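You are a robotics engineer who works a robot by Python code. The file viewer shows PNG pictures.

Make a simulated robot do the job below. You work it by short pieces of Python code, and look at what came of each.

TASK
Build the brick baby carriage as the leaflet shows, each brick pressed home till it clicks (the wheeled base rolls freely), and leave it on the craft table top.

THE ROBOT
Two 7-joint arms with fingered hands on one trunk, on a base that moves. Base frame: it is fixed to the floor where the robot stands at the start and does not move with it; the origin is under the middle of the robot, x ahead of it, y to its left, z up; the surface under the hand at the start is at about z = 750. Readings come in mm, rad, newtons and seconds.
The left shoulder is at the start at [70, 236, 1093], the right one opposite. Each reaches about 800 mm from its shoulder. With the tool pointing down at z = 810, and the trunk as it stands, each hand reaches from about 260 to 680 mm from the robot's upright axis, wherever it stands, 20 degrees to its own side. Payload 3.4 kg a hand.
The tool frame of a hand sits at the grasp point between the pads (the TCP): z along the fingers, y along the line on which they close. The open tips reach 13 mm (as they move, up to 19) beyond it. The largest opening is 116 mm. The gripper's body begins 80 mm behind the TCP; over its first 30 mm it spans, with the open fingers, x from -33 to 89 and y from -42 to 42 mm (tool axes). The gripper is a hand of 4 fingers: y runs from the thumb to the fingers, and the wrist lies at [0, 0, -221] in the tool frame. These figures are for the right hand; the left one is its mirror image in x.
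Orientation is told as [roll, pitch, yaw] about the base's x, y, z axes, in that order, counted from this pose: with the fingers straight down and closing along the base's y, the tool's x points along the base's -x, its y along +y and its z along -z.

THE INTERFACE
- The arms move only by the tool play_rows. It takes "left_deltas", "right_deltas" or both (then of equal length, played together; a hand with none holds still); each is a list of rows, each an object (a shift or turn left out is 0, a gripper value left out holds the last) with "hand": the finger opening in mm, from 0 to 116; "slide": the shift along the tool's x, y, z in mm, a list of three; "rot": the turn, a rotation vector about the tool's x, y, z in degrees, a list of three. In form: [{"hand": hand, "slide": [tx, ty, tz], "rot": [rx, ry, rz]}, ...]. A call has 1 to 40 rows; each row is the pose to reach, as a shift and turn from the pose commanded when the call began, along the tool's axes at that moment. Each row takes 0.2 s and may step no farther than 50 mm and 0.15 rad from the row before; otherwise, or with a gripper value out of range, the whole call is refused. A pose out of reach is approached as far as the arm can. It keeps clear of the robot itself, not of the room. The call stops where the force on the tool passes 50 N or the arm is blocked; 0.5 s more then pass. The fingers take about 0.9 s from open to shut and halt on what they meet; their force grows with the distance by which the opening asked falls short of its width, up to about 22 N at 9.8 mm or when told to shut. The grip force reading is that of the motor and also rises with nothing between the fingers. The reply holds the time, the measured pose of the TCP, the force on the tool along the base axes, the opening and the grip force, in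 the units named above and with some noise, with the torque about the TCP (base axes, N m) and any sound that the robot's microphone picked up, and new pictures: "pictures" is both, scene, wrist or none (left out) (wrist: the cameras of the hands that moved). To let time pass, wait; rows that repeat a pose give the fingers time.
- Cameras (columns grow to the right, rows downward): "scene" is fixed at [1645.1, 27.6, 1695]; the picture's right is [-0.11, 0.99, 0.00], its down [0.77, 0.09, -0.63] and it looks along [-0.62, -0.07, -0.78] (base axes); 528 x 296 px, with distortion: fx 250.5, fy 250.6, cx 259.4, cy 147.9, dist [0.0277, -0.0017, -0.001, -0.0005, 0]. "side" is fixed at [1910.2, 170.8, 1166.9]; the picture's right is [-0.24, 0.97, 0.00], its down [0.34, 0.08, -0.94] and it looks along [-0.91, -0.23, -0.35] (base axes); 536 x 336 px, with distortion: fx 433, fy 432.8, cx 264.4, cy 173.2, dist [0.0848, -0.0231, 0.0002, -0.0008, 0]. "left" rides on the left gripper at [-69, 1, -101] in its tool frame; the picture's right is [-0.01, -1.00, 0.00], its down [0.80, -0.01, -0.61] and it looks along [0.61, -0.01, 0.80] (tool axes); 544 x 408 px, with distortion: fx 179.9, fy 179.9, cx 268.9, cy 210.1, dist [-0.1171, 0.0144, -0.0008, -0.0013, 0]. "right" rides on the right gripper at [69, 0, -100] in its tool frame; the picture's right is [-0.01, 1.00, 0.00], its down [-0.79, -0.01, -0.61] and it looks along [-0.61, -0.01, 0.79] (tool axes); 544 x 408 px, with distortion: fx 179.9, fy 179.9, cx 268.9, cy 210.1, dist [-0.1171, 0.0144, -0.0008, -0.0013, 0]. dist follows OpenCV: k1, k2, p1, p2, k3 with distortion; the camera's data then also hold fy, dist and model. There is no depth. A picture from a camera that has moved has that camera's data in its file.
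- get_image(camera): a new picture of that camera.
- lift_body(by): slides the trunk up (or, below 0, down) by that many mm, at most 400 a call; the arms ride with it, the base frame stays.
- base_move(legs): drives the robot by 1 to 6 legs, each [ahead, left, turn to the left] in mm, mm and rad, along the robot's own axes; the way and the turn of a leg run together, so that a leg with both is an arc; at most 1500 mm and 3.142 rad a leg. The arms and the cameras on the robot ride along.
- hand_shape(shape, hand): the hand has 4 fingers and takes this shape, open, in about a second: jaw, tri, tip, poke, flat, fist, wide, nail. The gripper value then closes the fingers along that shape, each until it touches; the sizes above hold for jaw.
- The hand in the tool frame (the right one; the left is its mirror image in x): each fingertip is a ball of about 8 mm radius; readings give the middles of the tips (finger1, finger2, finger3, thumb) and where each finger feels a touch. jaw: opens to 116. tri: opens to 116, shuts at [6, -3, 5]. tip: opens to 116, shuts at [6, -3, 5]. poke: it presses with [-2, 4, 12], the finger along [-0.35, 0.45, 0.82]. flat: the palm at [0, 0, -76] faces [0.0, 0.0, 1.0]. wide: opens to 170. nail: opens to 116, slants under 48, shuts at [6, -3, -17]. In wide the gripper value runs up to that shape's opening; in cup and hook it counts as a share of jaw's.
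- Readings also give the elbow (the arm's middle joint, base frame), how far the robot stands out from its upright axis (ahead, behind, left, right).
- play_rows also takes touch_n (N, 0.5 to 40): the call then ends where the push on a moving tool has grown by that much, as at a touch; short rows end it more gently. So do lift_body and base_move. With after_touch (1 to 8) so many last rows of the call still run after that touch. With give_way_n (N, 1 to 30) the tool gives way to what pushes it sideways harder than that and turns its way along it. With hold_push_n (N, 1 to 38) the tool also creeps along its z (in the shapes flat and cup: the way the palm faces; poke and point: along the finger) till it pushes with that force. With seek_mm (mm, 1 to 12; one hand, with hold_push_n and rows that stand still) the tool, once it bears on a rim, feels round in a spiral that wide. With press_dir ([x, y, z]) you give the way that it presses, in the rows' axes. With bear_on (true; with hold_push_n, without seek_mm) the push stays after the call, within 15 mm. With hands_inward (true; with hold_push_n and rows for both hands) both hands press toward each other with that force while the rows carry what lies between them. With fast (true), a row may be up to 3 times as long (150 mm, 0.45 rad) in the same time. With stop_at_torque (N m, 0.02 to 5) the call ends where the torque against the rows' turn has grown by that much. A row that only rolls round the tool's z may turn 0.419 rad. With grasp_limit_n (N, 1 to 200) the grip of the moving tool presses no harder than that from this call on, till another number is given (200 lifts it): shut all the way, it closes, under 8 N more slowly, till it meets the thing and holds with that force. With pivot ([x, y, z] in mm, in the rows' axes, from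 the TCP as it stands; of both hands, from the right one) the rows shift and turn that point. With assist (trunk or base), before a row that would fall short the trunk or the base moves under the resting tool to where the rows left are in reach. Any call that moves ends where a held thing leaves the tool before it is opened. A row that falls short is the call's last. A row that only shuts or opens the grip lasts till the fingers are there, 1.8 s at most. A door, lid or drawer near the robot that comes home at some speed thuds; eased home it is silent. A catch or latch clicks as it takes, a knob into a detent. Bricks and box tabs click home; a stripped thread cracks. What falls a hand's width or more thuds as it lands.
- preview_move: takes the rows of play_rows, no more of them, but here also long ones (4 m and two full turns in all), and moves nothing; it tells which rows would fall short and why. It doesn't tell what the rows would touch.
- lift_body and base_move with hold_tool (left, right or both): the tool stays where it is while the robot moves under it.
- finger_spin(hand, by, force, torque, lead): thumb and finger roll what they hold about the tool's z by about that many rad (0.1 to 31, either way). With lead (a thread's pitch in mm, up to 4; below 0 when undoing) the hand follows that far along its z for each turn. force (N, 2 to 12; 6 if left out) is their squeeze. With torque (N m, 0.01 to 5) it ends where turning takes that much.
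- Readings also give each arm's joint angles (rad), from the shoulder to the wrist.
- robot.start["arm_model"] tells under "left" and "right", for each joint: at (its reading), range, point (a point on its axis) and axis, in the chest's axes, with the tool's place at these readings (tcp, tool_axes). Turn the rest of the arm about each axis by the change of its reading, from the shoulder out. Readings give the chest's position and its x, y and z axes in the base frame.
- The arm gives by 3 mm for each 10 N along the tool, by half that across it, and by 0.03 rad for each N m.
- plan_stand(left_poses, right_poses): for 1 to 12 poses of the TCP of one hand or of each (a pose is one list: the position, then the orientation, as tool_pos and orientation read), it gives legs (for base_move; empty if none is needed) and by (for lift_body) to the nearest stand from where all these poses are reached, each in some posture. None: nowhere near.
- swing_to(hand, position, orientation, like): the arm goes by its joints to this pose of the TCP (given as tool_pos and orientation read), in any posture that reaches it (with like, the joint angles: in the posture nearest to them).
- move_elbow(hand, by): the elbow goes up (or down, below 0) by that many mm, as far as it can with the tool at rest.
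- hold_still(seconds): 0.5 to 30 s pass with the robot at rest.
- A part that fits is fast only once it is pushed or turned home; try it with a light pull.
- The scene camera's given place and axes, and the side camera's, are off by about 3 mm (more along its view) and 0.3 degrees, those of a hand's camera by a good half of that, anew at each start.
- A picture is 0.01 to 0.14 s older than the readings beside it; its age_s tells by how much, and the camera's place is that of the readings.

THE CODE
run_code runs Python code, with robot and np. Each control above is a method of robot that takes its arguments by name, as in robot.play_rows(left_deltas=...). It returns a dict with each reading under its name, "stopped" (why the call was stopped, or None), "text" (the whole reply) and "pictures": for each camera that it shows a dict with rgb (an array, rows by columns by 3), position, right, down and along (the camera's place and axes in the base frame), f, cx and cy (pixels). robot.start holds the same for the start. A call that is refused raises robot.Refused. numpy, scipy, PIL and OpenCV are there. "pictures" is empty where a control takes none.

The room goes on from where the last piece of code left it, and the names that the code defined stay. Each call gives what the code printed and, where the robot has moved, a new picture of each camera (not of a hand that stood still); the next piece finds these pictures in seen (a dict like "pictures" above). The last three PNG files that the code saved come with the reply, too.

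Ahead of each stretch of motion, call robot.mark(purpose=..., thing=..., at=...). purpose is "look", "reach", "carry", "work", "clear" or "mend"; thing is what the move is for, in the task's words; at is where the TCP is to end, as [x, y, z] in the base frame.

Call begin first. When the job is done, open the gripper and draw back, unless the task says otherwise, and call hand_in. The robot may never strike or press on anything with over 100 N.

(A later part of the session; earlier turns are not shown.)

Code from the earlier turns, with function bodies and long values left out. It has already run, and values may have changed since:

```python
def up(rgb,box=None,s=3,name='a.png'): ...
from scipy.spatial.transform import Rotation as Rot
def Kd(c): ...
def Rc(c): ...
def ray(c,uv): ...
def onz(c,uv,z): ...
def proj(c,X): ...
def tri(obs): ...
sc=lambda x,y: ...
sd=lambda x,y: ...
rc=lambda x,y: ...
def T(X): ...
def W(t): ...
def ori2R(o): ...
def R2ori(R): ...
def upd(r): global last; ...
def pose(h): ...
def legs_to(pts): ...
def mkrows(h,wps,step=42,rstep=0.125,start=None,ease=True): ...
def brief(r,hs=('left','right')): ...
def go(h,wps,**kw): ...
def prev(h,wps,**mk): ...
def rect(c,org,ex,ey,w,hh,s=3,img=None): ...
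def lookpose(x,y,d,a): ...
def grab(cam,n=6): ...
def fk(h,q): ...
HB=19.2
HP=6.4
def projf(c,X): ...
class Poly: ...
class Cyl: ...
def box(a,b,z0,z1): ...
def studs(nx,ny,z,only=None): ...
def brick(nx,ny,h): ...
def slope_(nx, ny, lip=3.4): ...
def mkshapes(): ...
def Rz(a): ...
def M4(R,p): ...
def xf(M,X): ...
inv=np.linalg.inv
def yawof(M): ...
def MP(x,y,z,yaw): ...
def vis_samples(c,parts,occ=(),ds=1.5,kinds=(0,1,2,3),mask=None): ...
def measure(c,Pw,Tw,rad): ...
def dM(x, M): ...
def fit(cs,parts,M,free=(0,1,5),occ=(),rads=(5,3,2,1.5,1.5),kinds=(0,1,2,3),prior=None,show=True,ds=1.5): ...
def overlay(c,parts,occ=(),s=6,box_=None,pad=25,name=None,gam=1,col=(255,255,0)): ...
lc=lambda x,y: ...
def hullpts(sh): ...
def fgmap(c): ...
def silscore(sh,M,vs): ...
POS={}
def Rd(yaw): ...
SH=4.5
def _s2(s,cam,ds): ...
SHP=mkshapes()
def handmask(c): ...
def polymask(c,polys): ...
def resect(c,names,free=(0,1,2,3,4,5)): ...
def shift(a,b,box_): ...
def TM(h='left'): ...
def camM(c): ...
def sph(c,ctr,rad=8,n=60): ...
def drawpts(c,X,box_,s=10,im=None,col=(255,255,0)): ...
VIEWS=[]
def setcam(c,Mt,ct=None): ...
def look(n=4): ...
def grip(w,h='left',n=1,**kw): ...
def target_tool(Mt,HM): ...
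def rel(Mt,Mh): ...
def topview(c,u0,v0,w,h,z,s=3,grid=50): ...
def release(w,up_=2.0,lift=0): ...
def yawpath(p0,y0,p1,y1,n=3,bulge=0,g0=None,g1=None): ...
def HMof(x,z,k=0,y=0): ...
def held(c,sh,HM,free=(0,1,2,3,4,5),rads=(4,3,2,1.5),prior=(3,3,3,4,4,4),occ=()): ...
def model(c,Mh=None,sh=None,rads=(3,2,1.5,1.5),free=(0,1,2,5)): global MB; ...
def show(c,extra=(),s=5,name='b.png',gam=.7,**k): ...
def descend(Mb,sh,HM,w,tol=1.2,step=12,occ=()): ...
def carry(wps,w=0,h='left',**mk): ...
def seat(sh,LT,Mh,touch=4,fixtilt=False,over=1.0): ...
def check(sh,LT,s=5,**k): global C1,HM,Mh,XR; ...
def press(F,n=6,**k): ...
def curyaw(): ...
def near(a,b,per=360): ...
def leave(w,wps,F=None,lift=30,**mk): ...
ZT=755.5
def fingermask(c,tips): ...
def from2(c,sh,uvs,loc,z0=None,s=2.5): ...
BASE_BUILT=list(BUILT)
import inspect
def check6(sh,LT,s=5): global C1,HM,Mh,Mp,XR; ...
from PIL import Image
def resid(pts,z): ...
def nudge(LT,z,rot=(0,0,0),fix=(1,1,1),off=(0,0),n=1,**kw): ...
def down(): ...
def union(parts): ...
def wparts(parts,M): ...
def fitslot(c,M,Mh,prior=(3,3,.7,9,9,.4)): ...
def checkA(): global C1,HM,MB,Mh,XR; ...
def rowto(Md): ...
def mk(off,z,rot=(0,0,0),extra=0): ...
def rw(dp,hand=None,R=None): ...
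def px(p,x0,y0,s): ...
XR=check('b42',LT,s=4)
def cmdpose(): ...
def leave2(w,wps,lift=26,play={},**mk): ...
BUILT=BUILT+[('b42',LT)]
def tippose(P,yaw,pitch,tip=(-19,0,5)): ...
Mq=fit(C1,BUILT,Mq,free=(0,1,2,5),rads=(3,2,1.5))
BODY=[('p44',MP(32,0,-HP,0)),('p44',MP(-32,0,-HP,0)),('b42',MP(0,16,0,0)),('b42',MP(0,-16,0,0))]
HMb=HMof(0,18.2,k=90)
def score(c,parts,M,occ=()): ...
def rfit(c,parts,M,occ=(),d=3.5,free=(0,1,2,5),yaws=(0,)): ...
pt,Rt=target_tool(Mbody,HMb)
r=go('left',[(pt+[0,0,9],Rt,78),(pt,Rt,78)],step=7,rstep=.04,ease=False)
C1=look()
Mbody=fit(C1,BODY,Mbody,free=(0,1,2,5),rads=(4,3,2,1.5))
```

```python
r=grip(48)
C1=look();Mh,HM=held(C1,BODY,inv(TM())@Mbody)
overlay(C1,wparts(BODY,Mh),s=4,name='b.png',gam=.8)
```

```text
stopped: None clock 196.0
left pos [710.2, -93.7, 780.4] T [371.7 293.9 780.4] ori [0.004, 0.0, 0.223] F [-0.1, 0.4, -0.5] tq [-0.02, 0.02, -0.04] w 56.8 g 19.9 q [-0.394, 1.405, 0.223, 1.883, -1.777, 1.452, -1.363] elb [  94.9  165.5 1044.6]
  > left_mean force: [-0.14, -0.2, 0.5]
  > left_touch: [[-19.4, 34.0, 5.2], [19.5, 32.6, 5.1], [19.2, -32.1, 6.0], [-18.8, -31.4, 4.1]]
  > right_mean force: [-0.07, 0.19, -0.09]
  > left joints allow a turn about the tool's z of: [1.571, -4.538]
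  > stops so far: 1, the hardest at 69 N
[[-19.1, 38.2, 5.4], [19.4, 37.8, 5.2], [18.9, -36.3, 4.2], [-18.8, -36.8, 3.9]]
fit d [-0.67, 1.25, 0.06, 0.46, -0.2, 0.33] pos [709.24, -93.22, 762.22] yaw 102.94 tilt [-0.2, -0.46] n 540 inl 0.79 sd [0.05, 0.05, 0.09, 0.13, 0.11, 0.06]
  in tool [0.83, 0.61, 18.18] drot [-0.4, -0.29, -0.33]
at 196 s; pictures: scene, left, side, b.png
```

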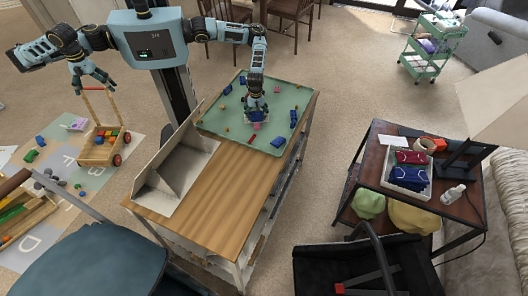

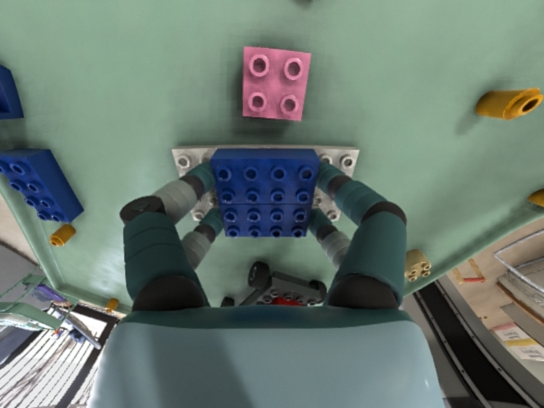

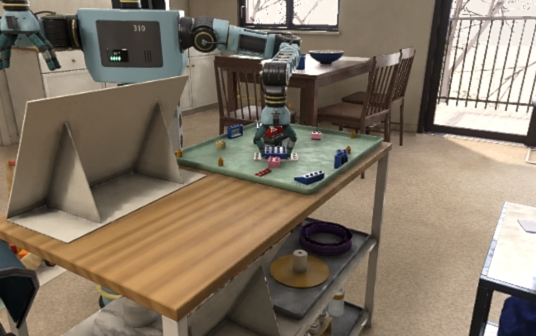

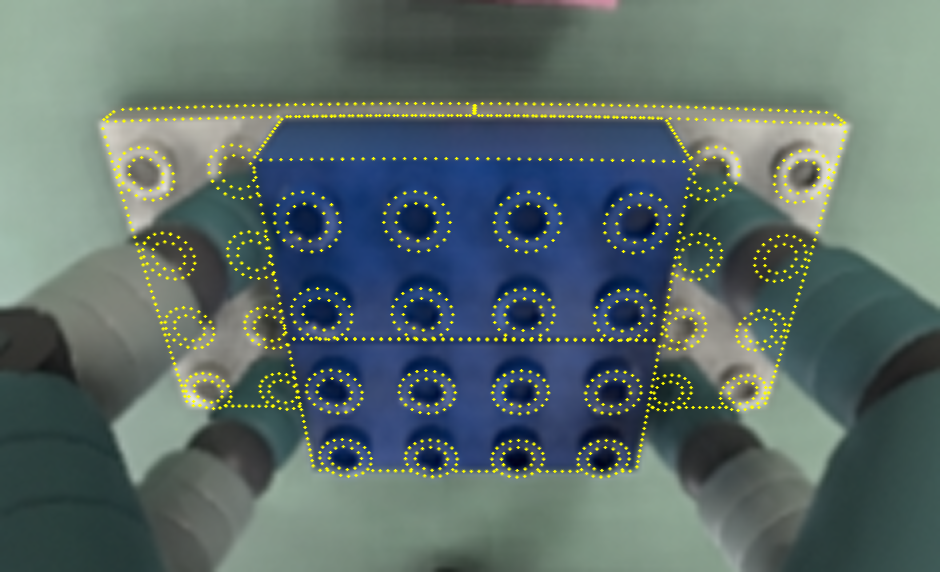

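```python
MB=MP(547.8,-133.6,787.5,-16.2);BUILT=list(BASE_BUILT);LT=MP(0,0,HB+HP,180)
pt,Rt=target_tool(MB@LT,HM);p0,R0_=pose('left');print(pt)
robot.mark(purpose='carry',thing='white plates onto the red bricks',at=[float(x) for x in pt])
wps=[(p0+[0,0,15],R0_),(p0+[-8,-2,62],Rd(16))]+[(w[0],w[1]) for w in yawpath(p0+[-8,-2,62],16,pt+[0,0,30],73,n=3,bulge=12)]+[(pt+[0,0,20],Rt)]
prev('left',wps)
r=carry(wps,w=44,step=26,rstep=.12);print(r['left_fingertips'])
C1=look();Mh,HM=held(C1,BODY,HM)
overlay(C1,wparts(BODY,Mh)+wparts(BUILT,MB),s=4,name='b.png',gam=.6)
```

```text
[ 548.6 -132.9  831.3]
every row is in reach
left fingertips at the last pose, as now bent (base frame): [[517.0, -106.0, 846.0], [506.0, -142.0, 846.0], [577.0, -163.0, 846.0], [588.0, -127.0, 847.0]]
stopped: None clock 199.1
left pos [549.9, -135.4, 850.8] T [232.6 204.  850.8] ori [-0.004, 0.005, 1.286] F [0.7, 0.2, -0.7] tq [-0.01, 0.01, -0.02] w 56.3 g 22.3 q [-0.885, 0.709, 1.154, 2.384, -1.876, 1.972, -0.579] elb [ 14.3  19.4 959.5]
  > left_touch: [[-19.0, 32.9, 5.1], [19.4, 32.4, 4.7], [19.2, -31.4, 5.3], [-19.0, -30.9, 4.5]]
  > left joints allow a turn about the tool's z of: [2.443, -3.491]
  > stops so far: 1, the hardest at 69 N
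[[-19.1, 38.2, 5.4], [19.4, 37.8, 5.2], [18.9, -36.3, 4.2], [-18.7, -35.2, 3.4]]
fit d [0.15, 0.22, 0.13, 0.28, -0.19, 0.05] pos [549.28, -135.91, 832.75] yaw 163.89 tilt [-0.25, -0.27] n 547 inl 0.79 sd [0.05, 0.05, 0.09, 0.11, 0.12, 0.06]
  in tool [0.58, 0.52, 18.06] drot [0.11, -0.33, -0.04]
at 199 s; pictures: scene, left, side, b.png
```

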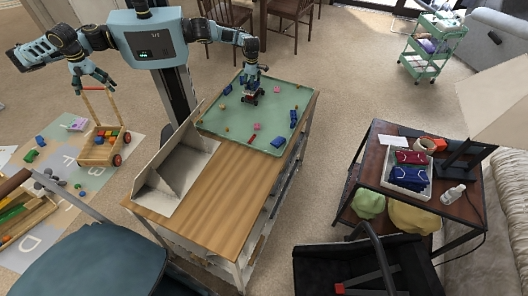

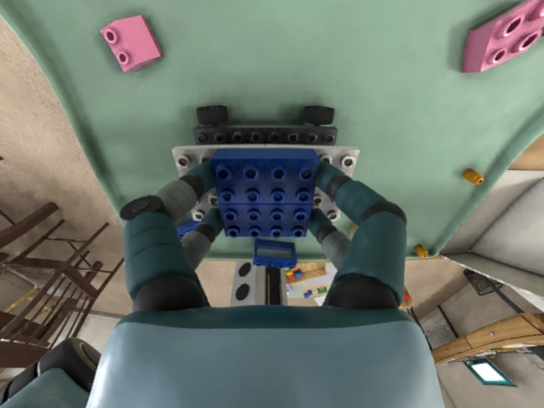

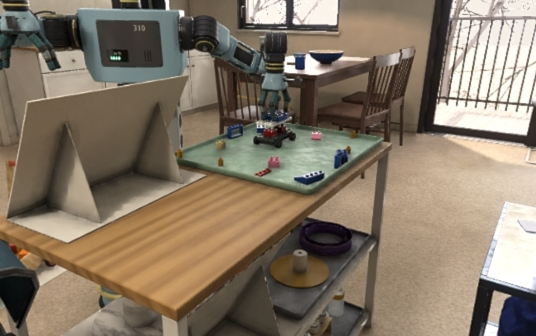

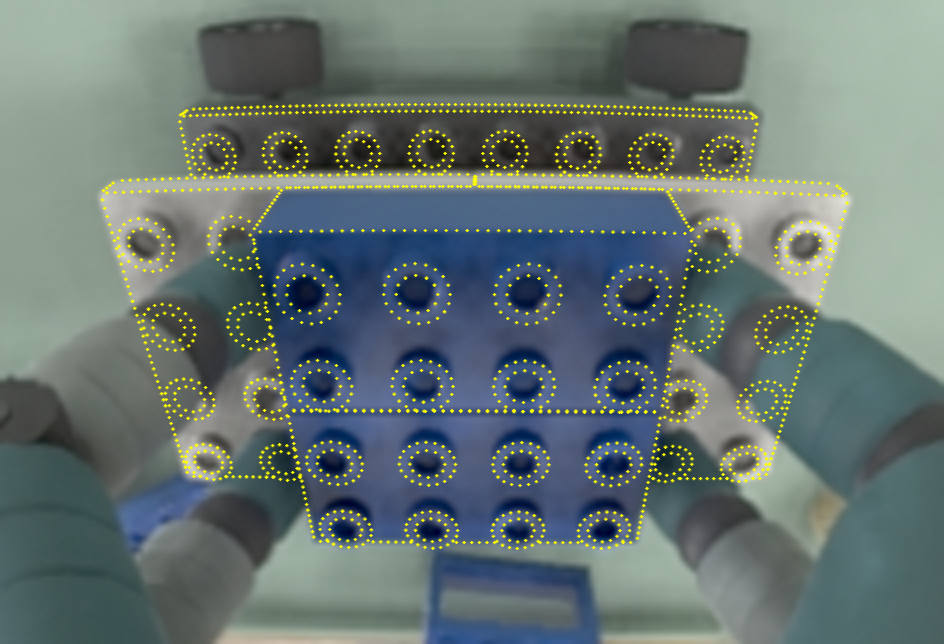

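```python
Poly=type(SHP['base'][0]);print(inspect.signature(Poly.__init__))
cv=[c for c in VIEWS if abs(c['TM'][0,3]-704.5)<1 and abs(c['TM'][2,3]-776.1)<1][0]
v0=SHP['base'][0].v.copy();studs=SHP['base'][1:]
Mq=fit(cv,BASE_BUILT,POS['base_n'],free=(0,1,2,5),rads=(4,3,2,1.5),show=False)
for th in (6.4,8,9.6,11,12.8,14.4,16,19.2):
    v=v0.copy();v[v[:,2]<0,2]=-th
    print(th,round(score(cv,[([Poly(v)],np.eye(4))],Mq,occ=wparts(BASE_BUILT[1:],Mq)),3))
x=np.clip(255*(C1['rgb']/255)**.55,0,255).astype(np.uint8)
Image.fromarray(x[95:165,180:350]).resize((170*7,70*7),Image.BICUBIC).save('a.png')
```

```text
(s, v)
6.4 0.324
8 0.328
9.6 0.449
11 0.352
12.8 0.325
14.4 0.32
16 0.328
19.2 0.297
at 199 s; pictures: a.png
```

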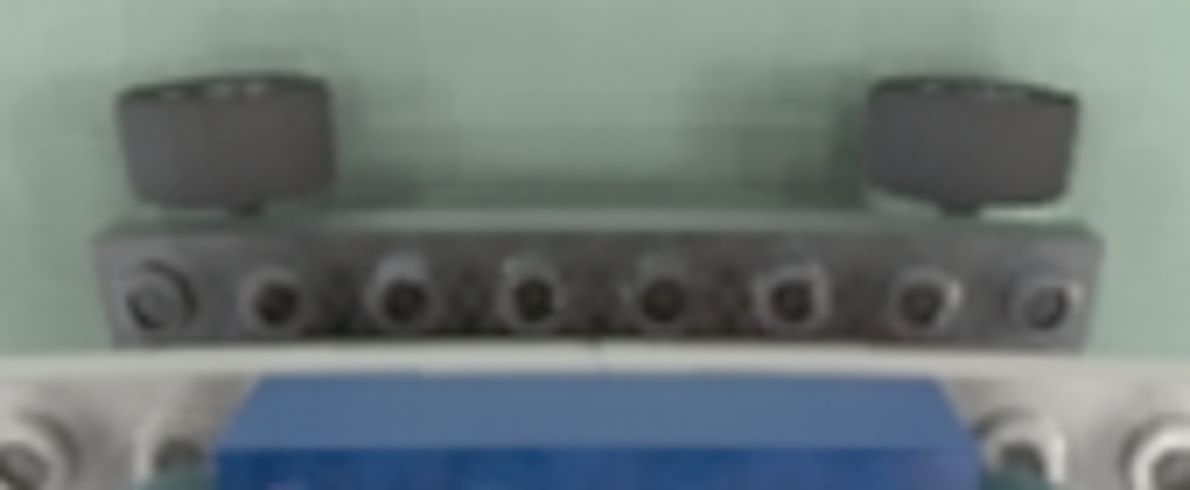

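```python
v=v0.copy();v[v[:,2]<0,2]=-9.6;SHP['base']=[Poly(v)]+list(studs)
def parts_of(sh,M): return [(sh,M)] if isinstance(sh,str) else wparts(sh,M)
def check(sh,LT,s=4,gam=.65,rads=(3,2,1.5,1.5),**k):
    global C1,Mh,HM,XR,MB
    C1=look();Mh,HM=held(C1,sh,HM,**k);MB=fit(C1,BUILT,MB,occ=parts_of(sh,Mh),free=(0,1,2,5),rads=rads);XR=rel(MB@LT,Mh)
    overlay(C1,wparts(BUILT,MB)+parts_of(sh,Mh),s=s,name='b.png',gam=gam);return XR
XR=check(BODY,LT)
if np.linalg.norm(XR[:2,3])<5:
    nudge(LT,6.0,fix=(0,0,1),n=3)
    XR=check(BODY,LT)
```

```text
fit d [-0.01, -0.0, -0.01, 0.01, 0.01, -0.01] pos [549.27, -135.92, 832.74] yaw 163.88 tilt [-0.23, -0.28] n 547 inl 0.79 sd [0.05, 0.05, 0.09, 0.11, 0.12, 0.06]
  in tool [0.58, 0.53, 18.06] drot [-0.02, -0.0, 0.01]
fit d [1.59, 0.66, 0.18, 0.0, 0.0, 0.23] pos [549.39, -132.94, 787.68] yaw -15.97 tilt [0.0, 0.0] n 206 inl 0.91 sd [0.08, 0.07, 0.25, 0.06]
REL pos [-0.71, 2.89, 19.46] rot [-0.34, 0.15, -0.15]
nudge [-3.   0.8 13.4] [ 0.  -0.  -0.1]
stopped: None clock 200.0
left pos [547.3, -130.9, 838.0] T [228.7 207.4 838. ] ori [-0.004, 0.008, 1.291] F [-0.5, -0.7, -1.1] tq [0.0, 0.01, 0.0] w 56.3 g 21.8 q [-0.895, 0.7, 1.121, 2.361, -1.909, 1.936, -0.595] elb [ 14.2  16.1 961. ]
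  > left_touch: [[-19.4, 32.4, 5.0], [19.2, 33.2, 5.4], [18.3, -31.4, 5.4], [-19.7, -30.9, 3.8]]
  > left joints allow a turn about the tool's z of: [2.443, -3.491]
  > stops so far: 1, the hardest at 69 N
fit d [0.01, 0.04, 0.08, 0.05, 0.01, 0.01] pos [546.67, -131.43, 820.02] yaw 164.18 tilt [-0.17, -0.17] n 550 inl 0.77 sd [0.04, 0.05, 0.09, 0.11, 0.12, 0.06]
  in tool [0.54, 0.53, 17.98] drot [-0.02, -0.04, -0.01]
fit d [-1.68, -0.06, -0.42, 0.0, 0.0, -0.22] pos [547.71, -133.0, 787.26] yaw -16.19 tilt [0.0, 0.0] n 144 inl 0.89 sd [0.15, 0.1, 0.36, 0.07]
REL pos [1.43, -1.22, 7.16] rot [-0.21, 0.12, 0.37]
at 200 s; pictures: scene, left, side, b.png
```

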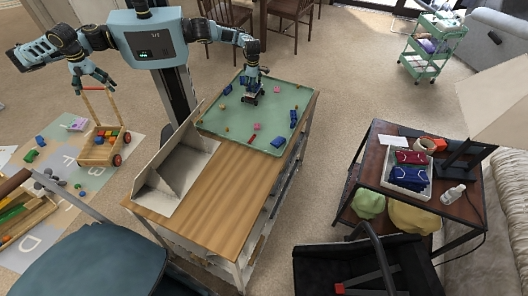

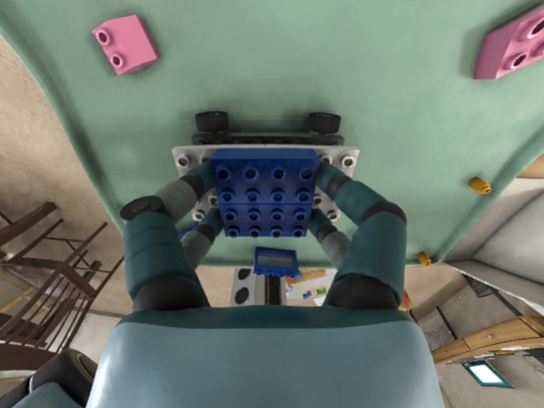

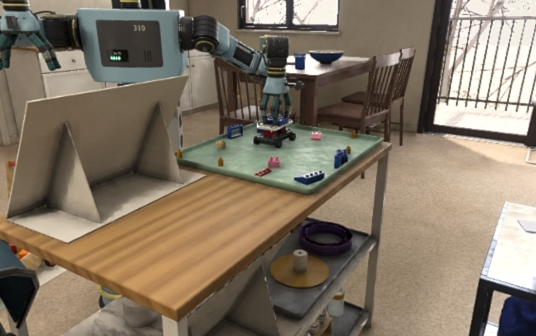

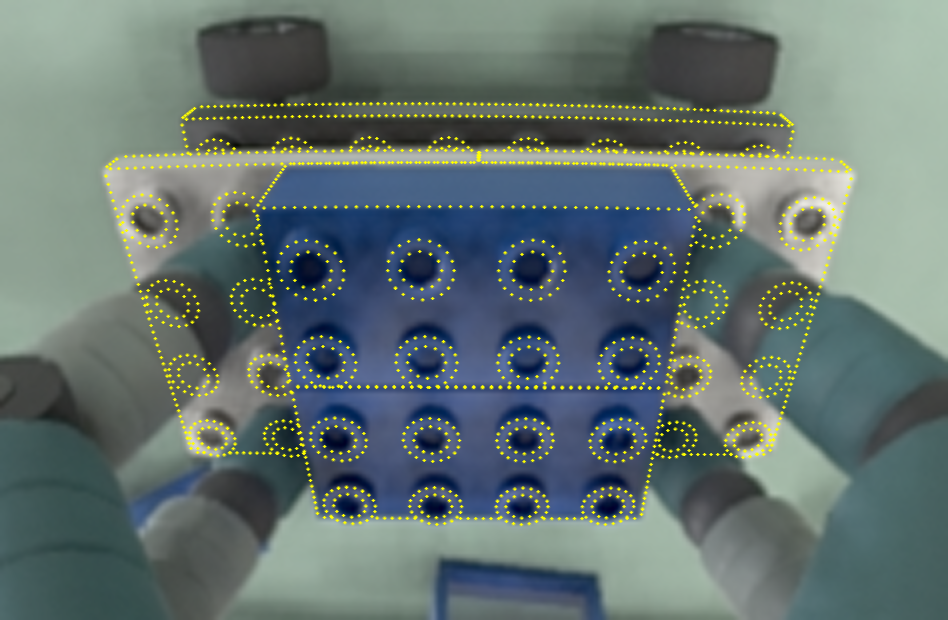

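```python
nudge(LT,5.0,fix=(0,0,.8),off=(.25,-.2),n=2)
XR=check(BODY,LT)
```

```text
nudge [ 1.  -1.2  2.2] [-0.   0.   0.3]
stopped: None clock 200.7
left pos [549.1, -131.3, 835.5] T [230.6 207.6 835.5] ori [-0.002, 0.009, 1.284] F [-0.1, 1.0, -0.2] tq [0.02, 0.01, -0.04] w 56.3 g 21.9 q [-0.899, 0.7, 1.11, 2.365, -1.916, 1.929, -0.599] elb [ 11.2  15.2 961.4]
  > left_touch: [[-18.6, 31.9, 4.3], [18.7, 33.3, 5.1], [19.3, -30.6, 4.8], [-18.5, -30.5, 4.0]]
  > left joints allow a turn about the tool's z of: [2.443, -3.491]
  > stops so far: 1, the hardest at 69 N
fit d [0.01, -0.02, -0.03, -0.02, 0.01, -0.01] pos [548.43, -131.85, 817.49] yaw 163.77 tilt [-0.04, -0.12] n 551 inl 0.78 sd [0.04, 0.05, 0.09, 0.11, 0.12, 0.06]
  in tool [0.56, 0.52, 18.02] drot [0.0, 0.03, 0.01]
fit d [0.76, 1.28, -0.16, 0.0, 0.0, 0.09] pos [548.47, -131.72, 787.1] yaw -16.10 tilt [0.0, 0.0] n 136 inl 0.95 sd [0.15, 0.1, 0.36, 0.07]
REL pos [0.0, 0.14, 4.79] rot [-0.12, 0.01, -0.13]
at 201 s; pictures: scene, side, b.png
```

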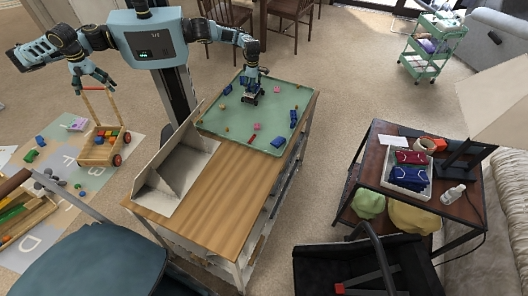

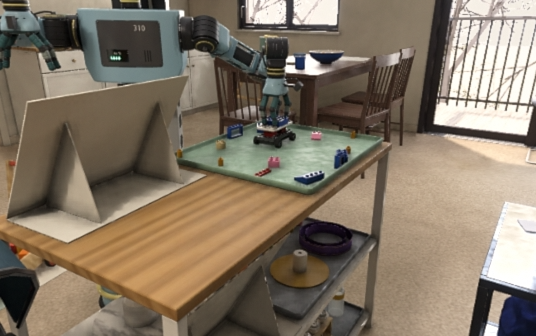

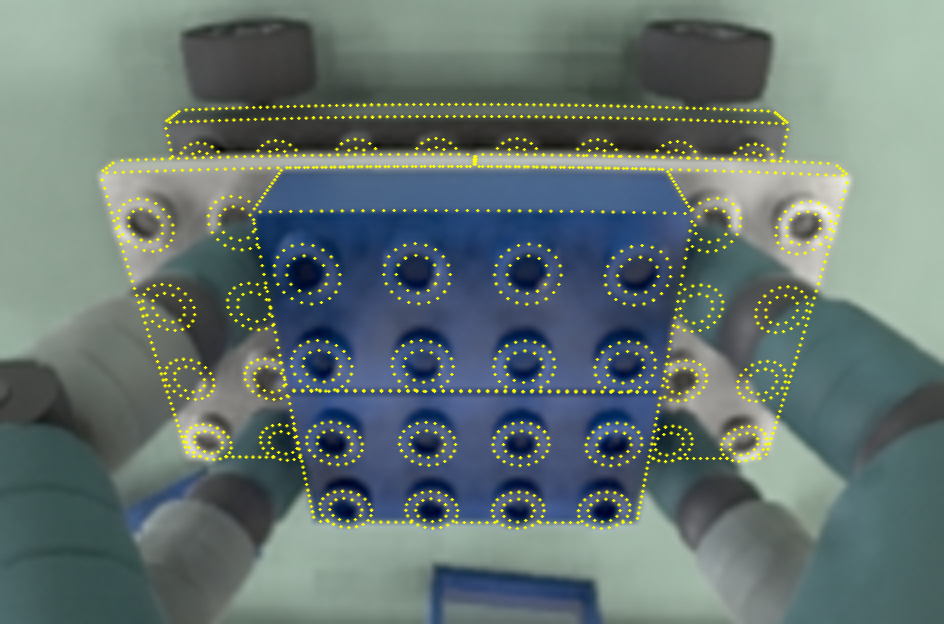

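```python
robot.mark(purpose='work',thing='press white plates onto the red bricks',at=[549,-131.3,829])
ok=press(9,3,press_dir=down())
XR=check(BODY,LT)
if XR[2,3]<3.5 and np.abs(XR[:2,3]).max()<.7:
    ok=press(38,8,press_dir=down());print(ok)
    XR=check(BODY,LT)
```

```text
stopped: None clock 201.6
left pos [549.7, -131.7, 834.8] T [231.3 207.4 834.8] ori [-0.002, 0.005, 1.281] F [0.6, 0.5, 9.3] tq [0.03, 0.07, 0.01] w 56.3 g 21.7 q [-0.901, 0.7, 1.103, 2.363, -1.925, 1.92, -0.6] elb [ 12.4  12.4 962.8]
  > left_mean force: [0.42, 0.85, 5.24]
  > left_touch: [[-19.4, 33.8, 6.0], [18.6, 33.3, 6.1], [18.1, -30.9, 5.0], [-19.3, -31.3, 4.9]]
  > right_mean force: [0.15, -0.05, 0.15]
  > left joints allow a turn about the tool's z of: [2.443, -3.665]
  > stops so far: 1, the hardest at 69 N
[[-19.1, 38.2, 5.4], [19.4, 37.8, 5.2], [18.9, -36.3, 4.2], [-18.7, -35.2, 3.4]]
fit d [-0.0, 0.06, 0.2, 0.02, -0.01, -0.01] pos [549.05, -132.12, 816.98] yaw 163.59 tilt [-0.11, -0.35] n 553 inl 0.73 sd [0.04, 0.05, 0.09, 0.11, 0.12, 0.06]
  in tool [0.5, 0.54, 17.82] drot [0.0, -0.02, 0.01]
fit d [0.34, -0.24, 1.27, 0.0, 0.0, -0.14] pos [548.81, -131.96, 788.37] yaw -16.24 tilt [0.0, 0.0] n 147 inl 0.96 sd [0.14, 0.09, 0.34, 0.07]
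REL pos [-0.27, 0.09, 3.01] rot [-0.37, 0.01, -0.17]
stopped: None clock 203.6
left pos [549.2, -133.5, 830.8] T [231.4 205.5 830.8] ori [0.002, 0.002, 1.282] F [1.6, 5.0, 36.4] tq [-0.02, 0.24, 0.01] w 56.3 g 22.1 q [-0.904, 0.7, 1.089, 2.354, -1.939, 1.906, -0.606] elb [ 12.4  12.4 962.8]
  > left_mean force: [1.21, 4.37, 29.17]
  > left_touch: [[-19.0, 35.0, 6.8], [19.6, 37.0, 7.3], [20.1, -33.6, 6.7], [-19.7, -31.8, 6.7]]
  > right_mean force: [0.05, 0.05, 0.07]
  > left joints allow a turn about the tool's z of: [2.443, -3.665]
  > heard: click, click
  > stops so far: 1, the hardest at 69 N
[[-19.1, 38.2, 5.4], [19.4, 37.8, 5.2], [18.9, -36.3, 4.2], [-18.6, -35.9, 3.8]]
True
fit d [0.06, 0.03, 0.08, 0.01, 0.1, 0.01] pos [548.56, -133.83, 813.06] yaw 163.65 tilt [0.16, -0.6] n 552 inl 0.74 sd [0.04, 0.04, 0.09, 0.1, 0.12, 0.06]
  in tool [0.46, 0.48, 17.74] drot [-0.1, 0.02, -0.01]
fit d [-0.6, -1.66, -0.65, 0.0, 0.0, 0.12] pos [548.22, -133.62, 787.72] yaw -16.12 tilt [0.0, 0.0] n 144 inl 0.96 sd [0.16, 0.1, 0.38, 0.06]
REL pos [-0.39, 0.1, -0.26] rot [-0.53, -0.32, -0.23]
at 204 s; pictures: scene, right, left, side, b.png
```

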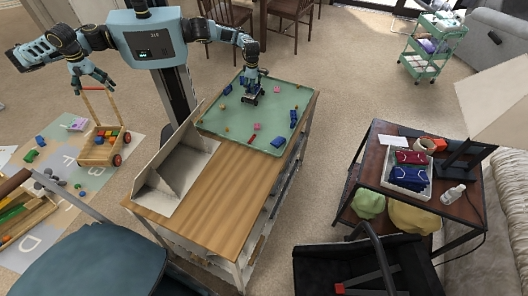

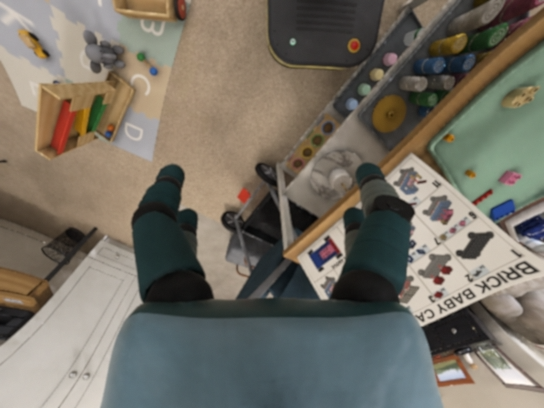

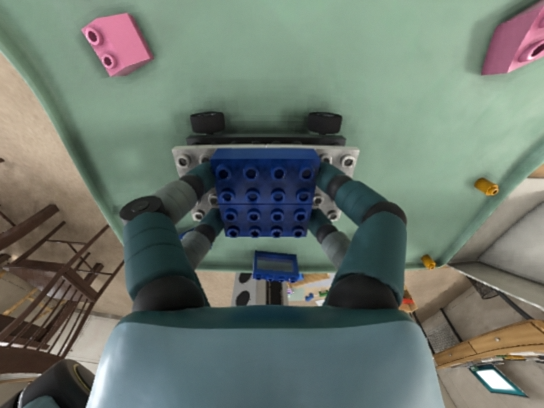

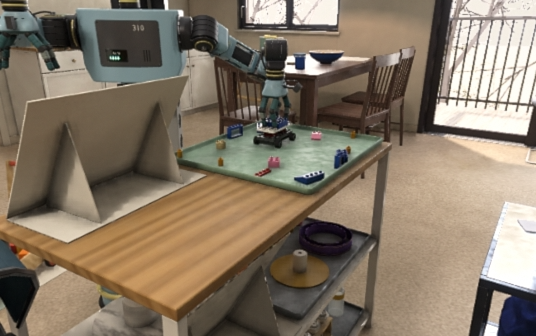

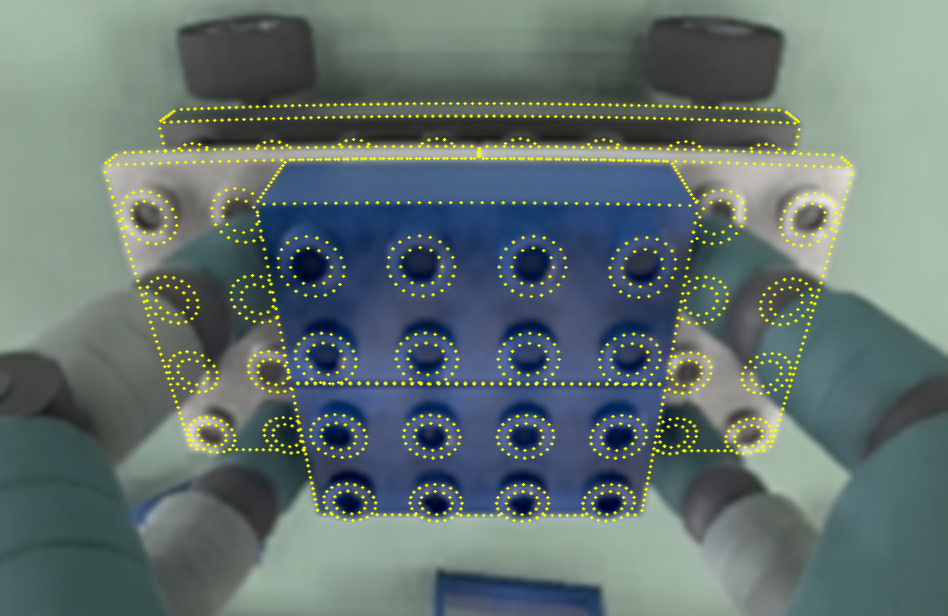

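```python
BUILT=list(BASE_BUILT)+wparts(BODY,LT)
Z3=HB+HP;Z5=Z3+HB
Mb=POS['blueD'].copy()
HMb=HMof(-19,17.0,k=-90)
pt,Rt=target_tool(Mb,HMb);p0,_=pose('left');print(pt)
robot.mark(purpose='reach',thing='blue 2x4 brick for the end of the body',at=[float(x) for x in pt])
wps=[((p0+pt)/2+[0,0,62],Rd(86),76),(pt+[-4,-20,62],Rd(96),74),(pt+[0,0,52],Rt,74)]
prev('left',wps)
r=leave2(76,wps,lift=30,step=36)
C1=look();Mb=fit(C1,'b42',Mb,rads=(5,3,2,1.5));Mb=fit(C1,'b42',Mb,free=(0,1,2,5),rads=(2,1.5,1.5))
Mw=fit(C1,'w2',POS['win2B'],rads=(5,3,2,1.5));My=fit(C1,'r1',POS['yelD'],free=(0,1),rads=(4,3,2,1.5))
overlay(C1,[('b42',Mb),('w2',Mw),('r1',My)],s=4,name='b.png',gam=.8)
```

```text
[674.5  79.4 772.5]
every row is in reach
left fingertips at the last pose, as now bent (base frame): [[633.0, 94.0, 804.0], [639.0, 56.0, 804.0], [712.0, 66.0, 805.0], [707.0, 104.0, 805.0]]
stopped: None clock 206.4
left pos [672.7, 80.9, 824.6] T [281.3 447.9 824.6] ori [0.001, 0.008, 1.711] F [-0.4, -0.5, -0.9] tq [-0.01, -0.02, -0.01] w 75.1 g 0.1 q [-0.862, 1.698, 0.588, 1.157, -1.374, 1.356, -0.499] elb [ 134.5  185.5 1107.3]
  > left joints allow a turn about the tool's z of: [2.443, -3.491]
  > stops so far: 1, the hardest at 69 N
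fit d [0.42, -0.21, 0.0, 0.0, 0.0, -0.11] pos [672.25, 97.97, 755.5] yaw 7.82 tilt [0.0, 0.0] n 196 inl 0.92 sd [0.06, 0.05, 0.14]
fit d [-0.02, -0.3, -0.91, 0.0, 0.0, -0.03] pos [672.23, 97.67, 754.59] yaw 7.80 tilt [0.0, 0.0] n 196 inl 0.92 sd [0.05, 0.09, 0.23, 0.14]
fit d [0.14, -0.34, 0.0, 0.0, 0.0, -3.34] pos [745.75, 96.56, 755.5] yaw -25.33 tilt [0.0, 0.0] n 105 inl 0.73 sd [0.16, 0.1, 0.26]
fit d [-1.03, -0.6, 0.0, 0.0, 0.0, 0.0] pos [607.49, 112.19, 755.5] yaw 0.00 tilt [0.0, 0.0] n 74 inl 0.81 sd [0.1, 0.08]
at 206 s; pictures: scene, right, left, side, b.png
```

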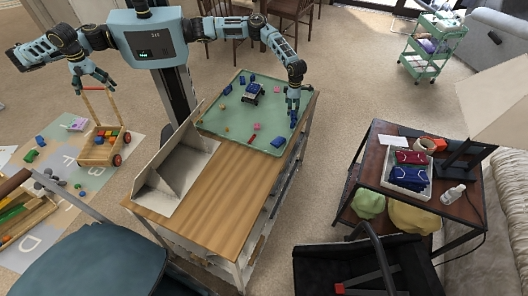

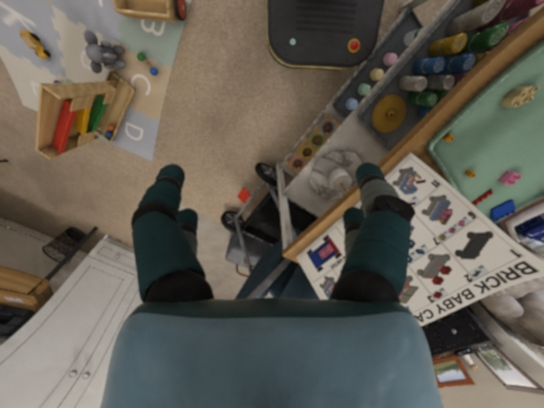

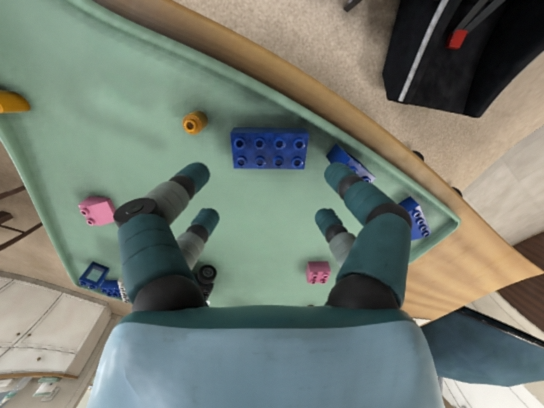

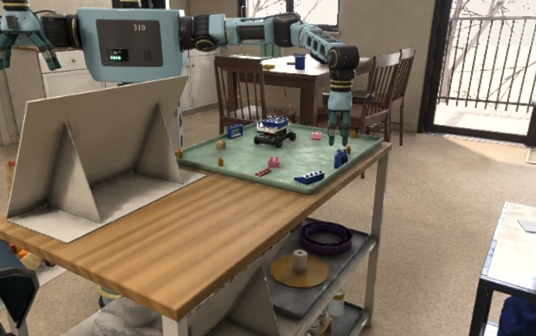

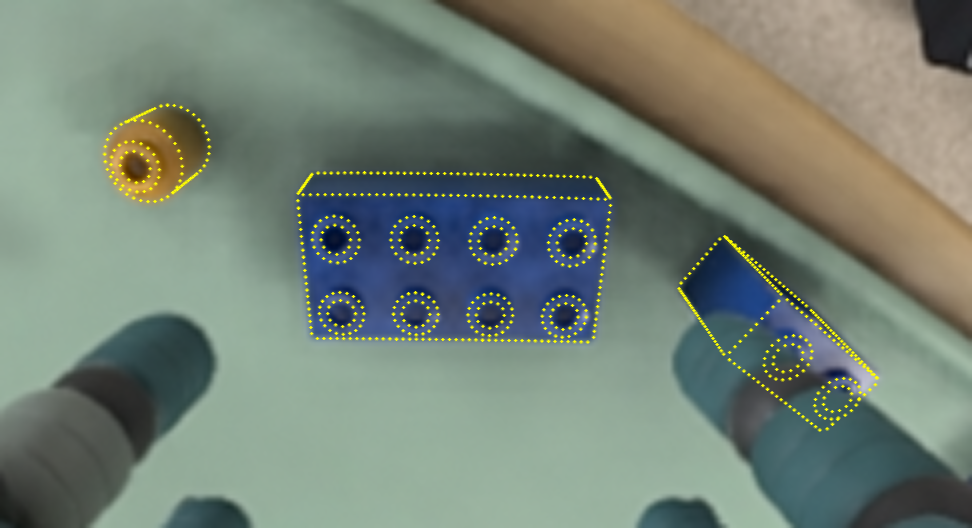

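```python
POS['blueD']=Mb;POS['win2B']=Mw;POS['yelD']=My
def fingers(w,Tt,which=(0,1,2,3)):
    """sample spheres along the four fingers (jaw shape), base frame"""
    out=[]
    for k in which:
        x=(-19,19,19,-19)[k];sy=(1,1,-1,-1)[k];ww=(w[k] if np.ndim(w) else w)/2+8
        ch=[(np.array([x,sy*ww,5.]),8.2),(np.array([x,sy*(ww*.88+11),-13.]),9.0),(np.array([x,sy*(ww*.56+28.5),-38.]),11.5),(np.array([x,sy*26,-72.]),13)]
        for (a,ra),(b,rb) in zip(ch,ch[1:]):
            for t in np.linspace(0,1,8): out.append((xf(Tt,a+(b-a)*t),ra+(rb-ra)*t,k))
    return out
def boxof(sh):
    v=np.vstack([s.v for s in SHP[sh] if hasattr(s,'v')]) if any(hasattr(s,'v') for s in SHP[sh]) else None
    if v is None:
        r={'r1':8,'r2':16}[sh];return np.array([-r,-r,0.]),np.array([r,r,HB+SH])
    return v.min(0),v.max(0)+[0,0,SH]
def clear(w,Tt,obs):
    res={}
    for nm,sh,M in obs:
        lo,hi=boxof(sh);Mi=inv(M);best=(1e9,)
        for p,r,k in fingers(w,Tt):
            q=xf(Mi,p);d=np.linalg.norm(np.maximum(0,np.maximum(lo-q,q-hi)))-r
            if d<best[0]: best=(round(float(d),1),k,round(float(p[2])))
        res[nm]=best
    return res
obs=[('win2B','w2',Mw),('yelD','r1',My)]
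for w in (74,70,64):
  for roll in (0,4,8):
    for dx in (0,3):
        pt,Rt=target_tool(Mb,HMof(-19-dx,17.0,k=-90));Tt=M4(Rt,pt)
        Tt=Tt@M4(np.eye(3),[-19,0,5])@M4(Rot.from_euler('x',roll,degrees=True).as_matrix(),[0,0,0])@M4(np.eye(3),[19,0,-5])
        print(w,roll,dx,clear(w,Tt,obs))
```

```text
74 0 0 {'win2B': (-3.2, 3, 799), 'yelD': (6.6, 0, 782)}
74 0 3 {'win2B': (-4.9, 3, 799), 'yelD': (9.4, 0, 782)}
74 4 0 {'win2B': (-0.7, 3, 799), 'yelD': (5.7, 0, 781)}
74 4 3 {'win2B': (-2.4, 3, 799), 'yelD': (8.6, 0, 781)}
74 8 0 {'win2B': (1.5, 3, 799), 'yelD': (5.0, 0, 781)}
74 8 3 {'win2B': (-0.1, 3, 799), 'yelD': (8.0, 0, 781)}
70 0 0 {'win2B': (-2.1, 3, 799), 'yelD': (7.3, 0, 782)}
70 0 3 {'win2B': (-3.7, 3, 799), 'yelD': (10.0, 0, 782)}
70 4 0 {'win2B': (0.5, 3, 799), 'yelD': (6.3, 0, 781)}
70 4 3 {'win2B': (-1.1, 3, 799), 'yelD': (9.1, 0, 781)}
70 8 0 {'win2B': (2.9, 3, 798), 'yelD': (5.3, 0, 781)}
70 8 3 {'win2B': (1.2, 3, 798), 'yelD': (8.2, 0, 781)}
64 0 0 {'win2B': (-0.4, 3, 802), 'yelD': (8.7, 0, 785)}
64 0 3 {'win2B': (-2.0, 3, 799), 'yelD': (11.2, 0, 785)}
64 4 0 {'win2B': (2.2, 3, 802), 'yelD': (7.4, 0, 781)}
64 4 3 {'win2B': (0.7, 3, 802), 'yelD': (10.0, 0, 781)}
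64 8 0 {'win2B': (4.7, 3, 802), 'yelD': (6.2, 0, 781)}
64 8 3 {'win2B': (3.2, 3, 802), 'yelD': (8.9, 0, 781)}
at 206 s; pictures: none, as the robot has not moved
```

```python
HMb=HMof(-17.5,17.2,k=-90,y=-1.3)
pt,Rt=target_tool(Mb,HMb);print(clear(70,M4(Rt,pt),obs))
r=go('left',[(pt+[-2,0,36],Rt,70),(pt+[0,0,16],Rt,70)],step=14,ease=False)
C1=look();Mb=fit(C1,'b42',Mb,free=(0,1,2,5),rads=(3,2,1.5,1.5));H=inv(TM())@Mb;print(np.round(H[:3,3],2),r['left_fingertips'])
nud=H[:3,3]-HMb[:3,3]
r=upd(robot.play_rows(left_deltas=[{'slide':[nud[0]*.8,nud[1]*.8,nud[2]*.45]},{'slide':[nud[0]*.8,nud[1]*.8,nud[2]]}]));brief(r,('left',))
C1=look();Mb=fit(C1,'b42',Mb,free=(0,1,2,5),rads=(3,2,1.5,1.5));H=inv(TM())@Mb;print(np.round(H[:3,3],2))
overlay(C1,[('b42',Mb),('w2',Mw)],s=4,name='b.png',gam=.8,pad=40)
```

```text
{'win2B': (-0.2, 3, 799), 'yelD': (5.5, 0, 782)}
stopped: None clock 207.6
left pos [674.3, 80.9, 786.9] T [282.8 448.4 786.9] ori [0.0, -0.001, 1.704] F [0.5, 0.5, 0.7] tq [0.01, 0.02, 0.0] w 70.0 g 0.2 q [-0.901, 1.77, 0.429, 1.133, -1.237, 1.197, -0.532] elb [ 146.3  191.5 1110.9]
  > left joints allow a turn about the tool's z of: [2.443, -3.665]
  > stops so far: 1, the hardest at 69 N
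fit d [0.98, -0.45, 0.6, 0.0, 0.0, 0.38] pos [673.2, 97.22, 755.19] yaw 8.17 tilt [0.0, 0.0] n 181 inl 0.91 sd [0.05, 0.08, 0.15, 0.13]
[-16.3  -1.1  31.7] [[-18.9, 42.9, 3.8], [18.9, 42.3, 5.2], [19.0, -41.8, 5.2], [-17.8, -42.7, 4.8]]
stopped: None clock 208.5
left pos [673.4, 80.1, 771.9] T [282.2 447.3 771.9] ori [0.002, -0.001, 1.704] F [-0.2, 0.9, -1.7] tq [-0.02, 0.02, 0.02] w 70.1 g 0.0 q [-0.949, 1.805, 0.386, 1.119, -1.168, 1.127, -0.55] elb [ 154.6  194.9 1112.2]
  > left joints allow a turn about the tool's z of: [2.443, -3.665]
  > stops so far: 1, the hardest at 69 N
fit d [-0.22, 0.25, 0.19, 0.0, 0.0, -0.02] pos [672.98, 97.47, 755.37] yaw 8.15 tilt [0.0, 0.0] n 166 inl 0.91 sd [0.05, 0.07, 0.13, 0.12]
[-17.3  -1.9  16.5]
at 208 s; pictures: scene, left, side, b.png
```

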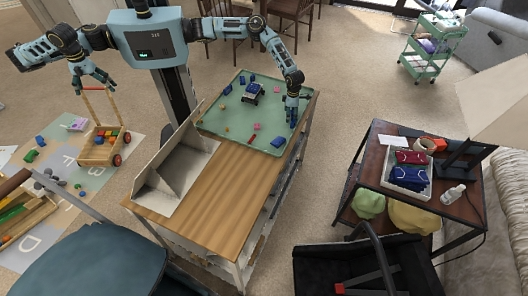

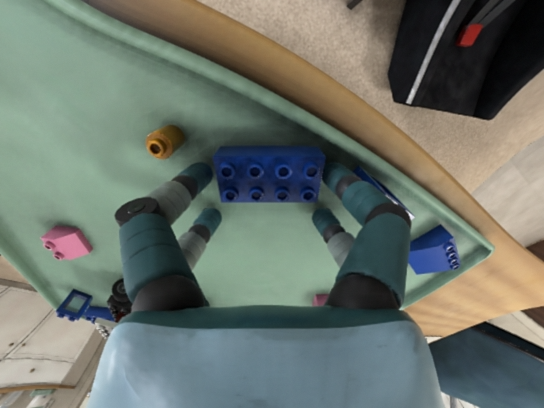

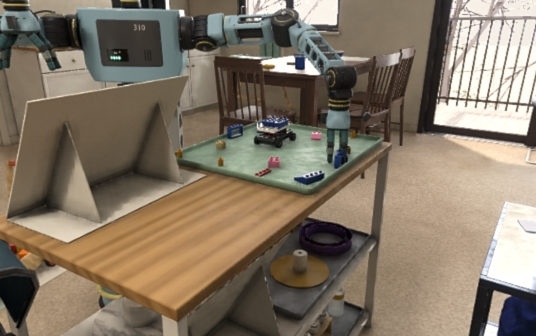

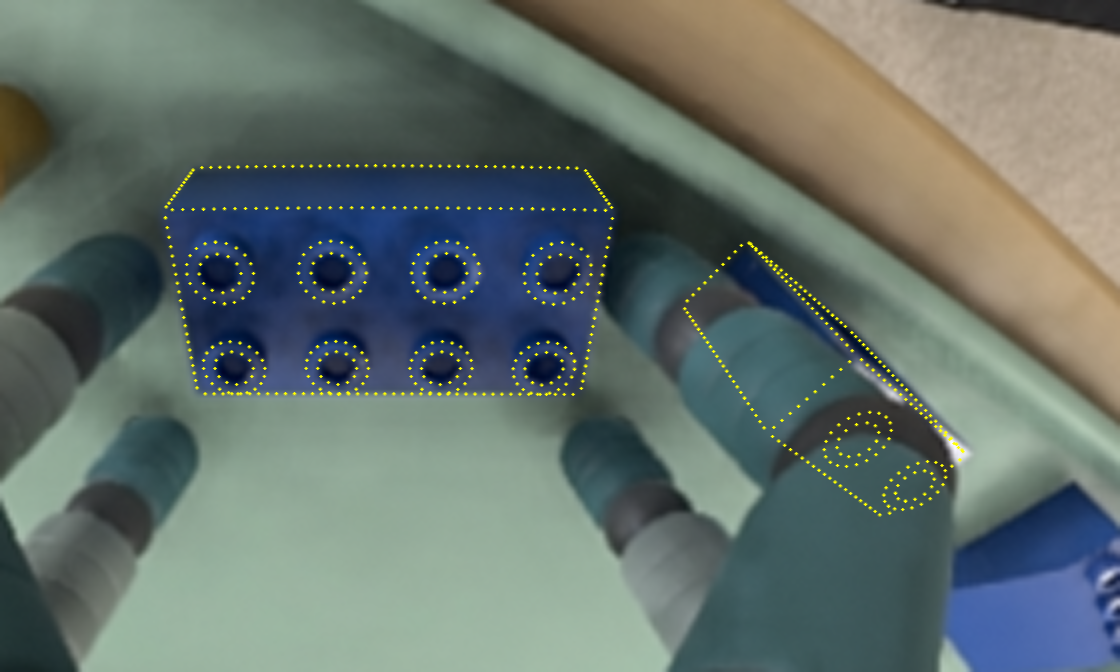

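```python
r=grip(46)
C1=look();Mh,HM=held(C1,'b42',HMof(-17.3,16.5,k=-90))
overlay(C1,[('b42',Mh),('w2',Mw)],s=3,name='b.png',gam=.8,pad=40)
```

```text
stopped: None clock 209.9
left pos [673.8, 80.2, 772.0] T [282.6 447.6 772. ] ori [0.002, -0.001, 1.704] F [-0.4, 0.6, 0.1] tq [0.03, 0.0, -0.05] w 45.1 g 5.3 q [-0.951, 1.805, 0.387, 1.119, -1.166, 1.127, -0.55] elb [ 154.6  194.9 1112.2]
  > left_mean force: [-0.02, 0.02, -0.03]
  > left_touch: [[-19.0, 31.7, 5.2], -, -, [-18.0, -31.2, 3.9]]
  > right_mean force: [-0.37, 0.15, -0.02]
  > left joints allow a turn about the tool's z of: [2.443, -3.665]
  > stops so far: 1, the hardest at 69 N
[[-18.9, 37.2, 4.2], [19.4, 8.3, -1.1], [18.9, -8.3, -1.3], [-18.1, -35.5, 3.7]]
fit d [0.22, -0.35, 0.2, -0.19, -0.63, 0.33] pos [671.69, 97.01, 755.72] yaw 7.96 tilt [-0.51, 0.15] n 145 inl 0.88 sd [0.08, 0.1, 0.15, 0.27, 0.3, 0.18]
  in tool [-16.92, -0.17, 16.29] drot [0.6, 0.27, -0.33]
at 210 s; pictures: scene, left, side, b.png
```

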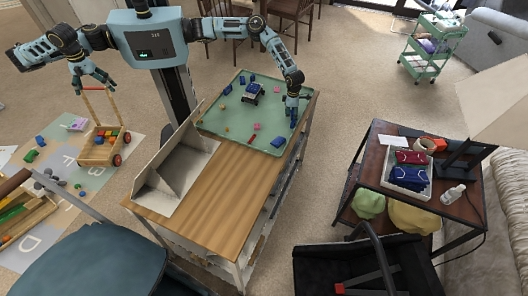

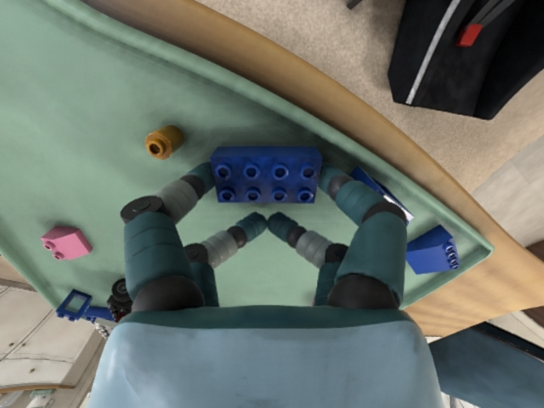

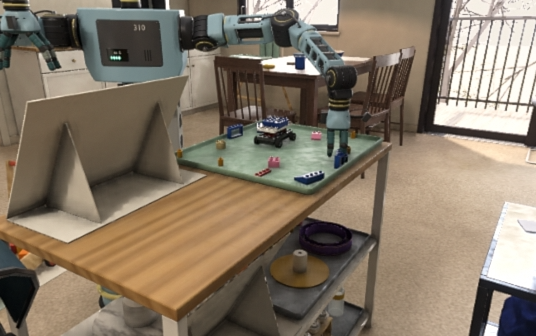

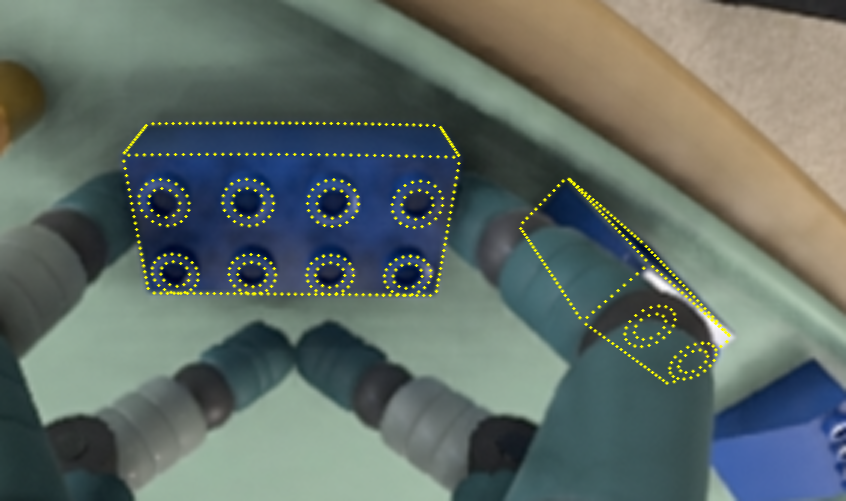

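```python
LT=MP(48,0,Z3,90)
pt,Rt=target_tool(MB@MP(3.5,0,0,0)@LT,HM);p0,R0_=pose('left');print(pt)
robot.mark(purpose='carry',thing='blue 2x4 brick across the end of the body',at=[float(x) for x in pt])
wps=[(p0+[-1.5,-1,14],R0_),(p0+[-6,-8,52],Rd(100))]+[(w[0],w[1]) for w in yawpath(p0+[-6,-8,52],100,pt+[6,0,36],162,n=3,bulge=22)]+[(pt+[1,0,24],Rt),(pt+[0,0,11],Rt)]
prev('left',wps)
r=carry(wps,w=0,step=30,rstep=.14);print(r['left_fingertips'])
XR=check('b42',LT,rads=(4,3,2,1.5))
```

```text
[ 614.  -152.7  829.5]
every row is in reach
left fingertips at the last pose, as now bent (base frame): [[586.0, -185.0, 836.0], [630.0, -168.0, 842.0], [635.0, -151.0, 842.0], [607.0, -115.0, 837.0]]
stopped: None clock 212.9
left pos [615.3, -154.6, 840.8] T [300.7 206.3 840.8] ori [0.004, 0.002, 2.859] F [0.9, 0.1, 1.1] tq [0.02, 0.02, 0.03] w 44.3 g 21.7 q [-0.829, 0.962, 0.935, 2.347, -1.85, 1.85, 1.257] elb [ 31.9  77.4 986.2]
  > left_touch: [[-19.2, 32.7, 4.9], -, -, [-18.0, -31.0, 3.9]]
  > left joints allow a turn about the tool's z of: [4.189, -1.745]
  > stops so far: 1, the hardest at 69 N
[[-18.9, 37.2, 4.2], [18.4, 5.5, -2.4], [19.7, -5.4, -2.2], [-17.8, -34.6, 3.6]]
fit d [-0.16, -0.47, -0.38, 0.6, 1.43, 0.0] pos [598.95, -150.25, 824.09] yaw 74.13 tilt [0.95, -0.84] n 176 inl 0.83 sd [0.1, 0.09, 0.14, 0.29, 0.23, 0.17]
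  in tool [-16.94, 0.32, 16.68] drot [0.18, -1.54, -0.01]
fit d [-1.82, 0.83, -0.62, 0.0, 0.0, -0.2] pos [546.4, -132.8, 787.1] yaw -16.32 tilt [0.0, 0.0] n 337 inl 0.75 sd [0.03, 0.02, 0.08, 0.05]
REL pos [-1.99, -7.34, 11.39] rot [1.15, -0.55, 0.45]
at 213 s; pictures: scene, left, side, b.png
```

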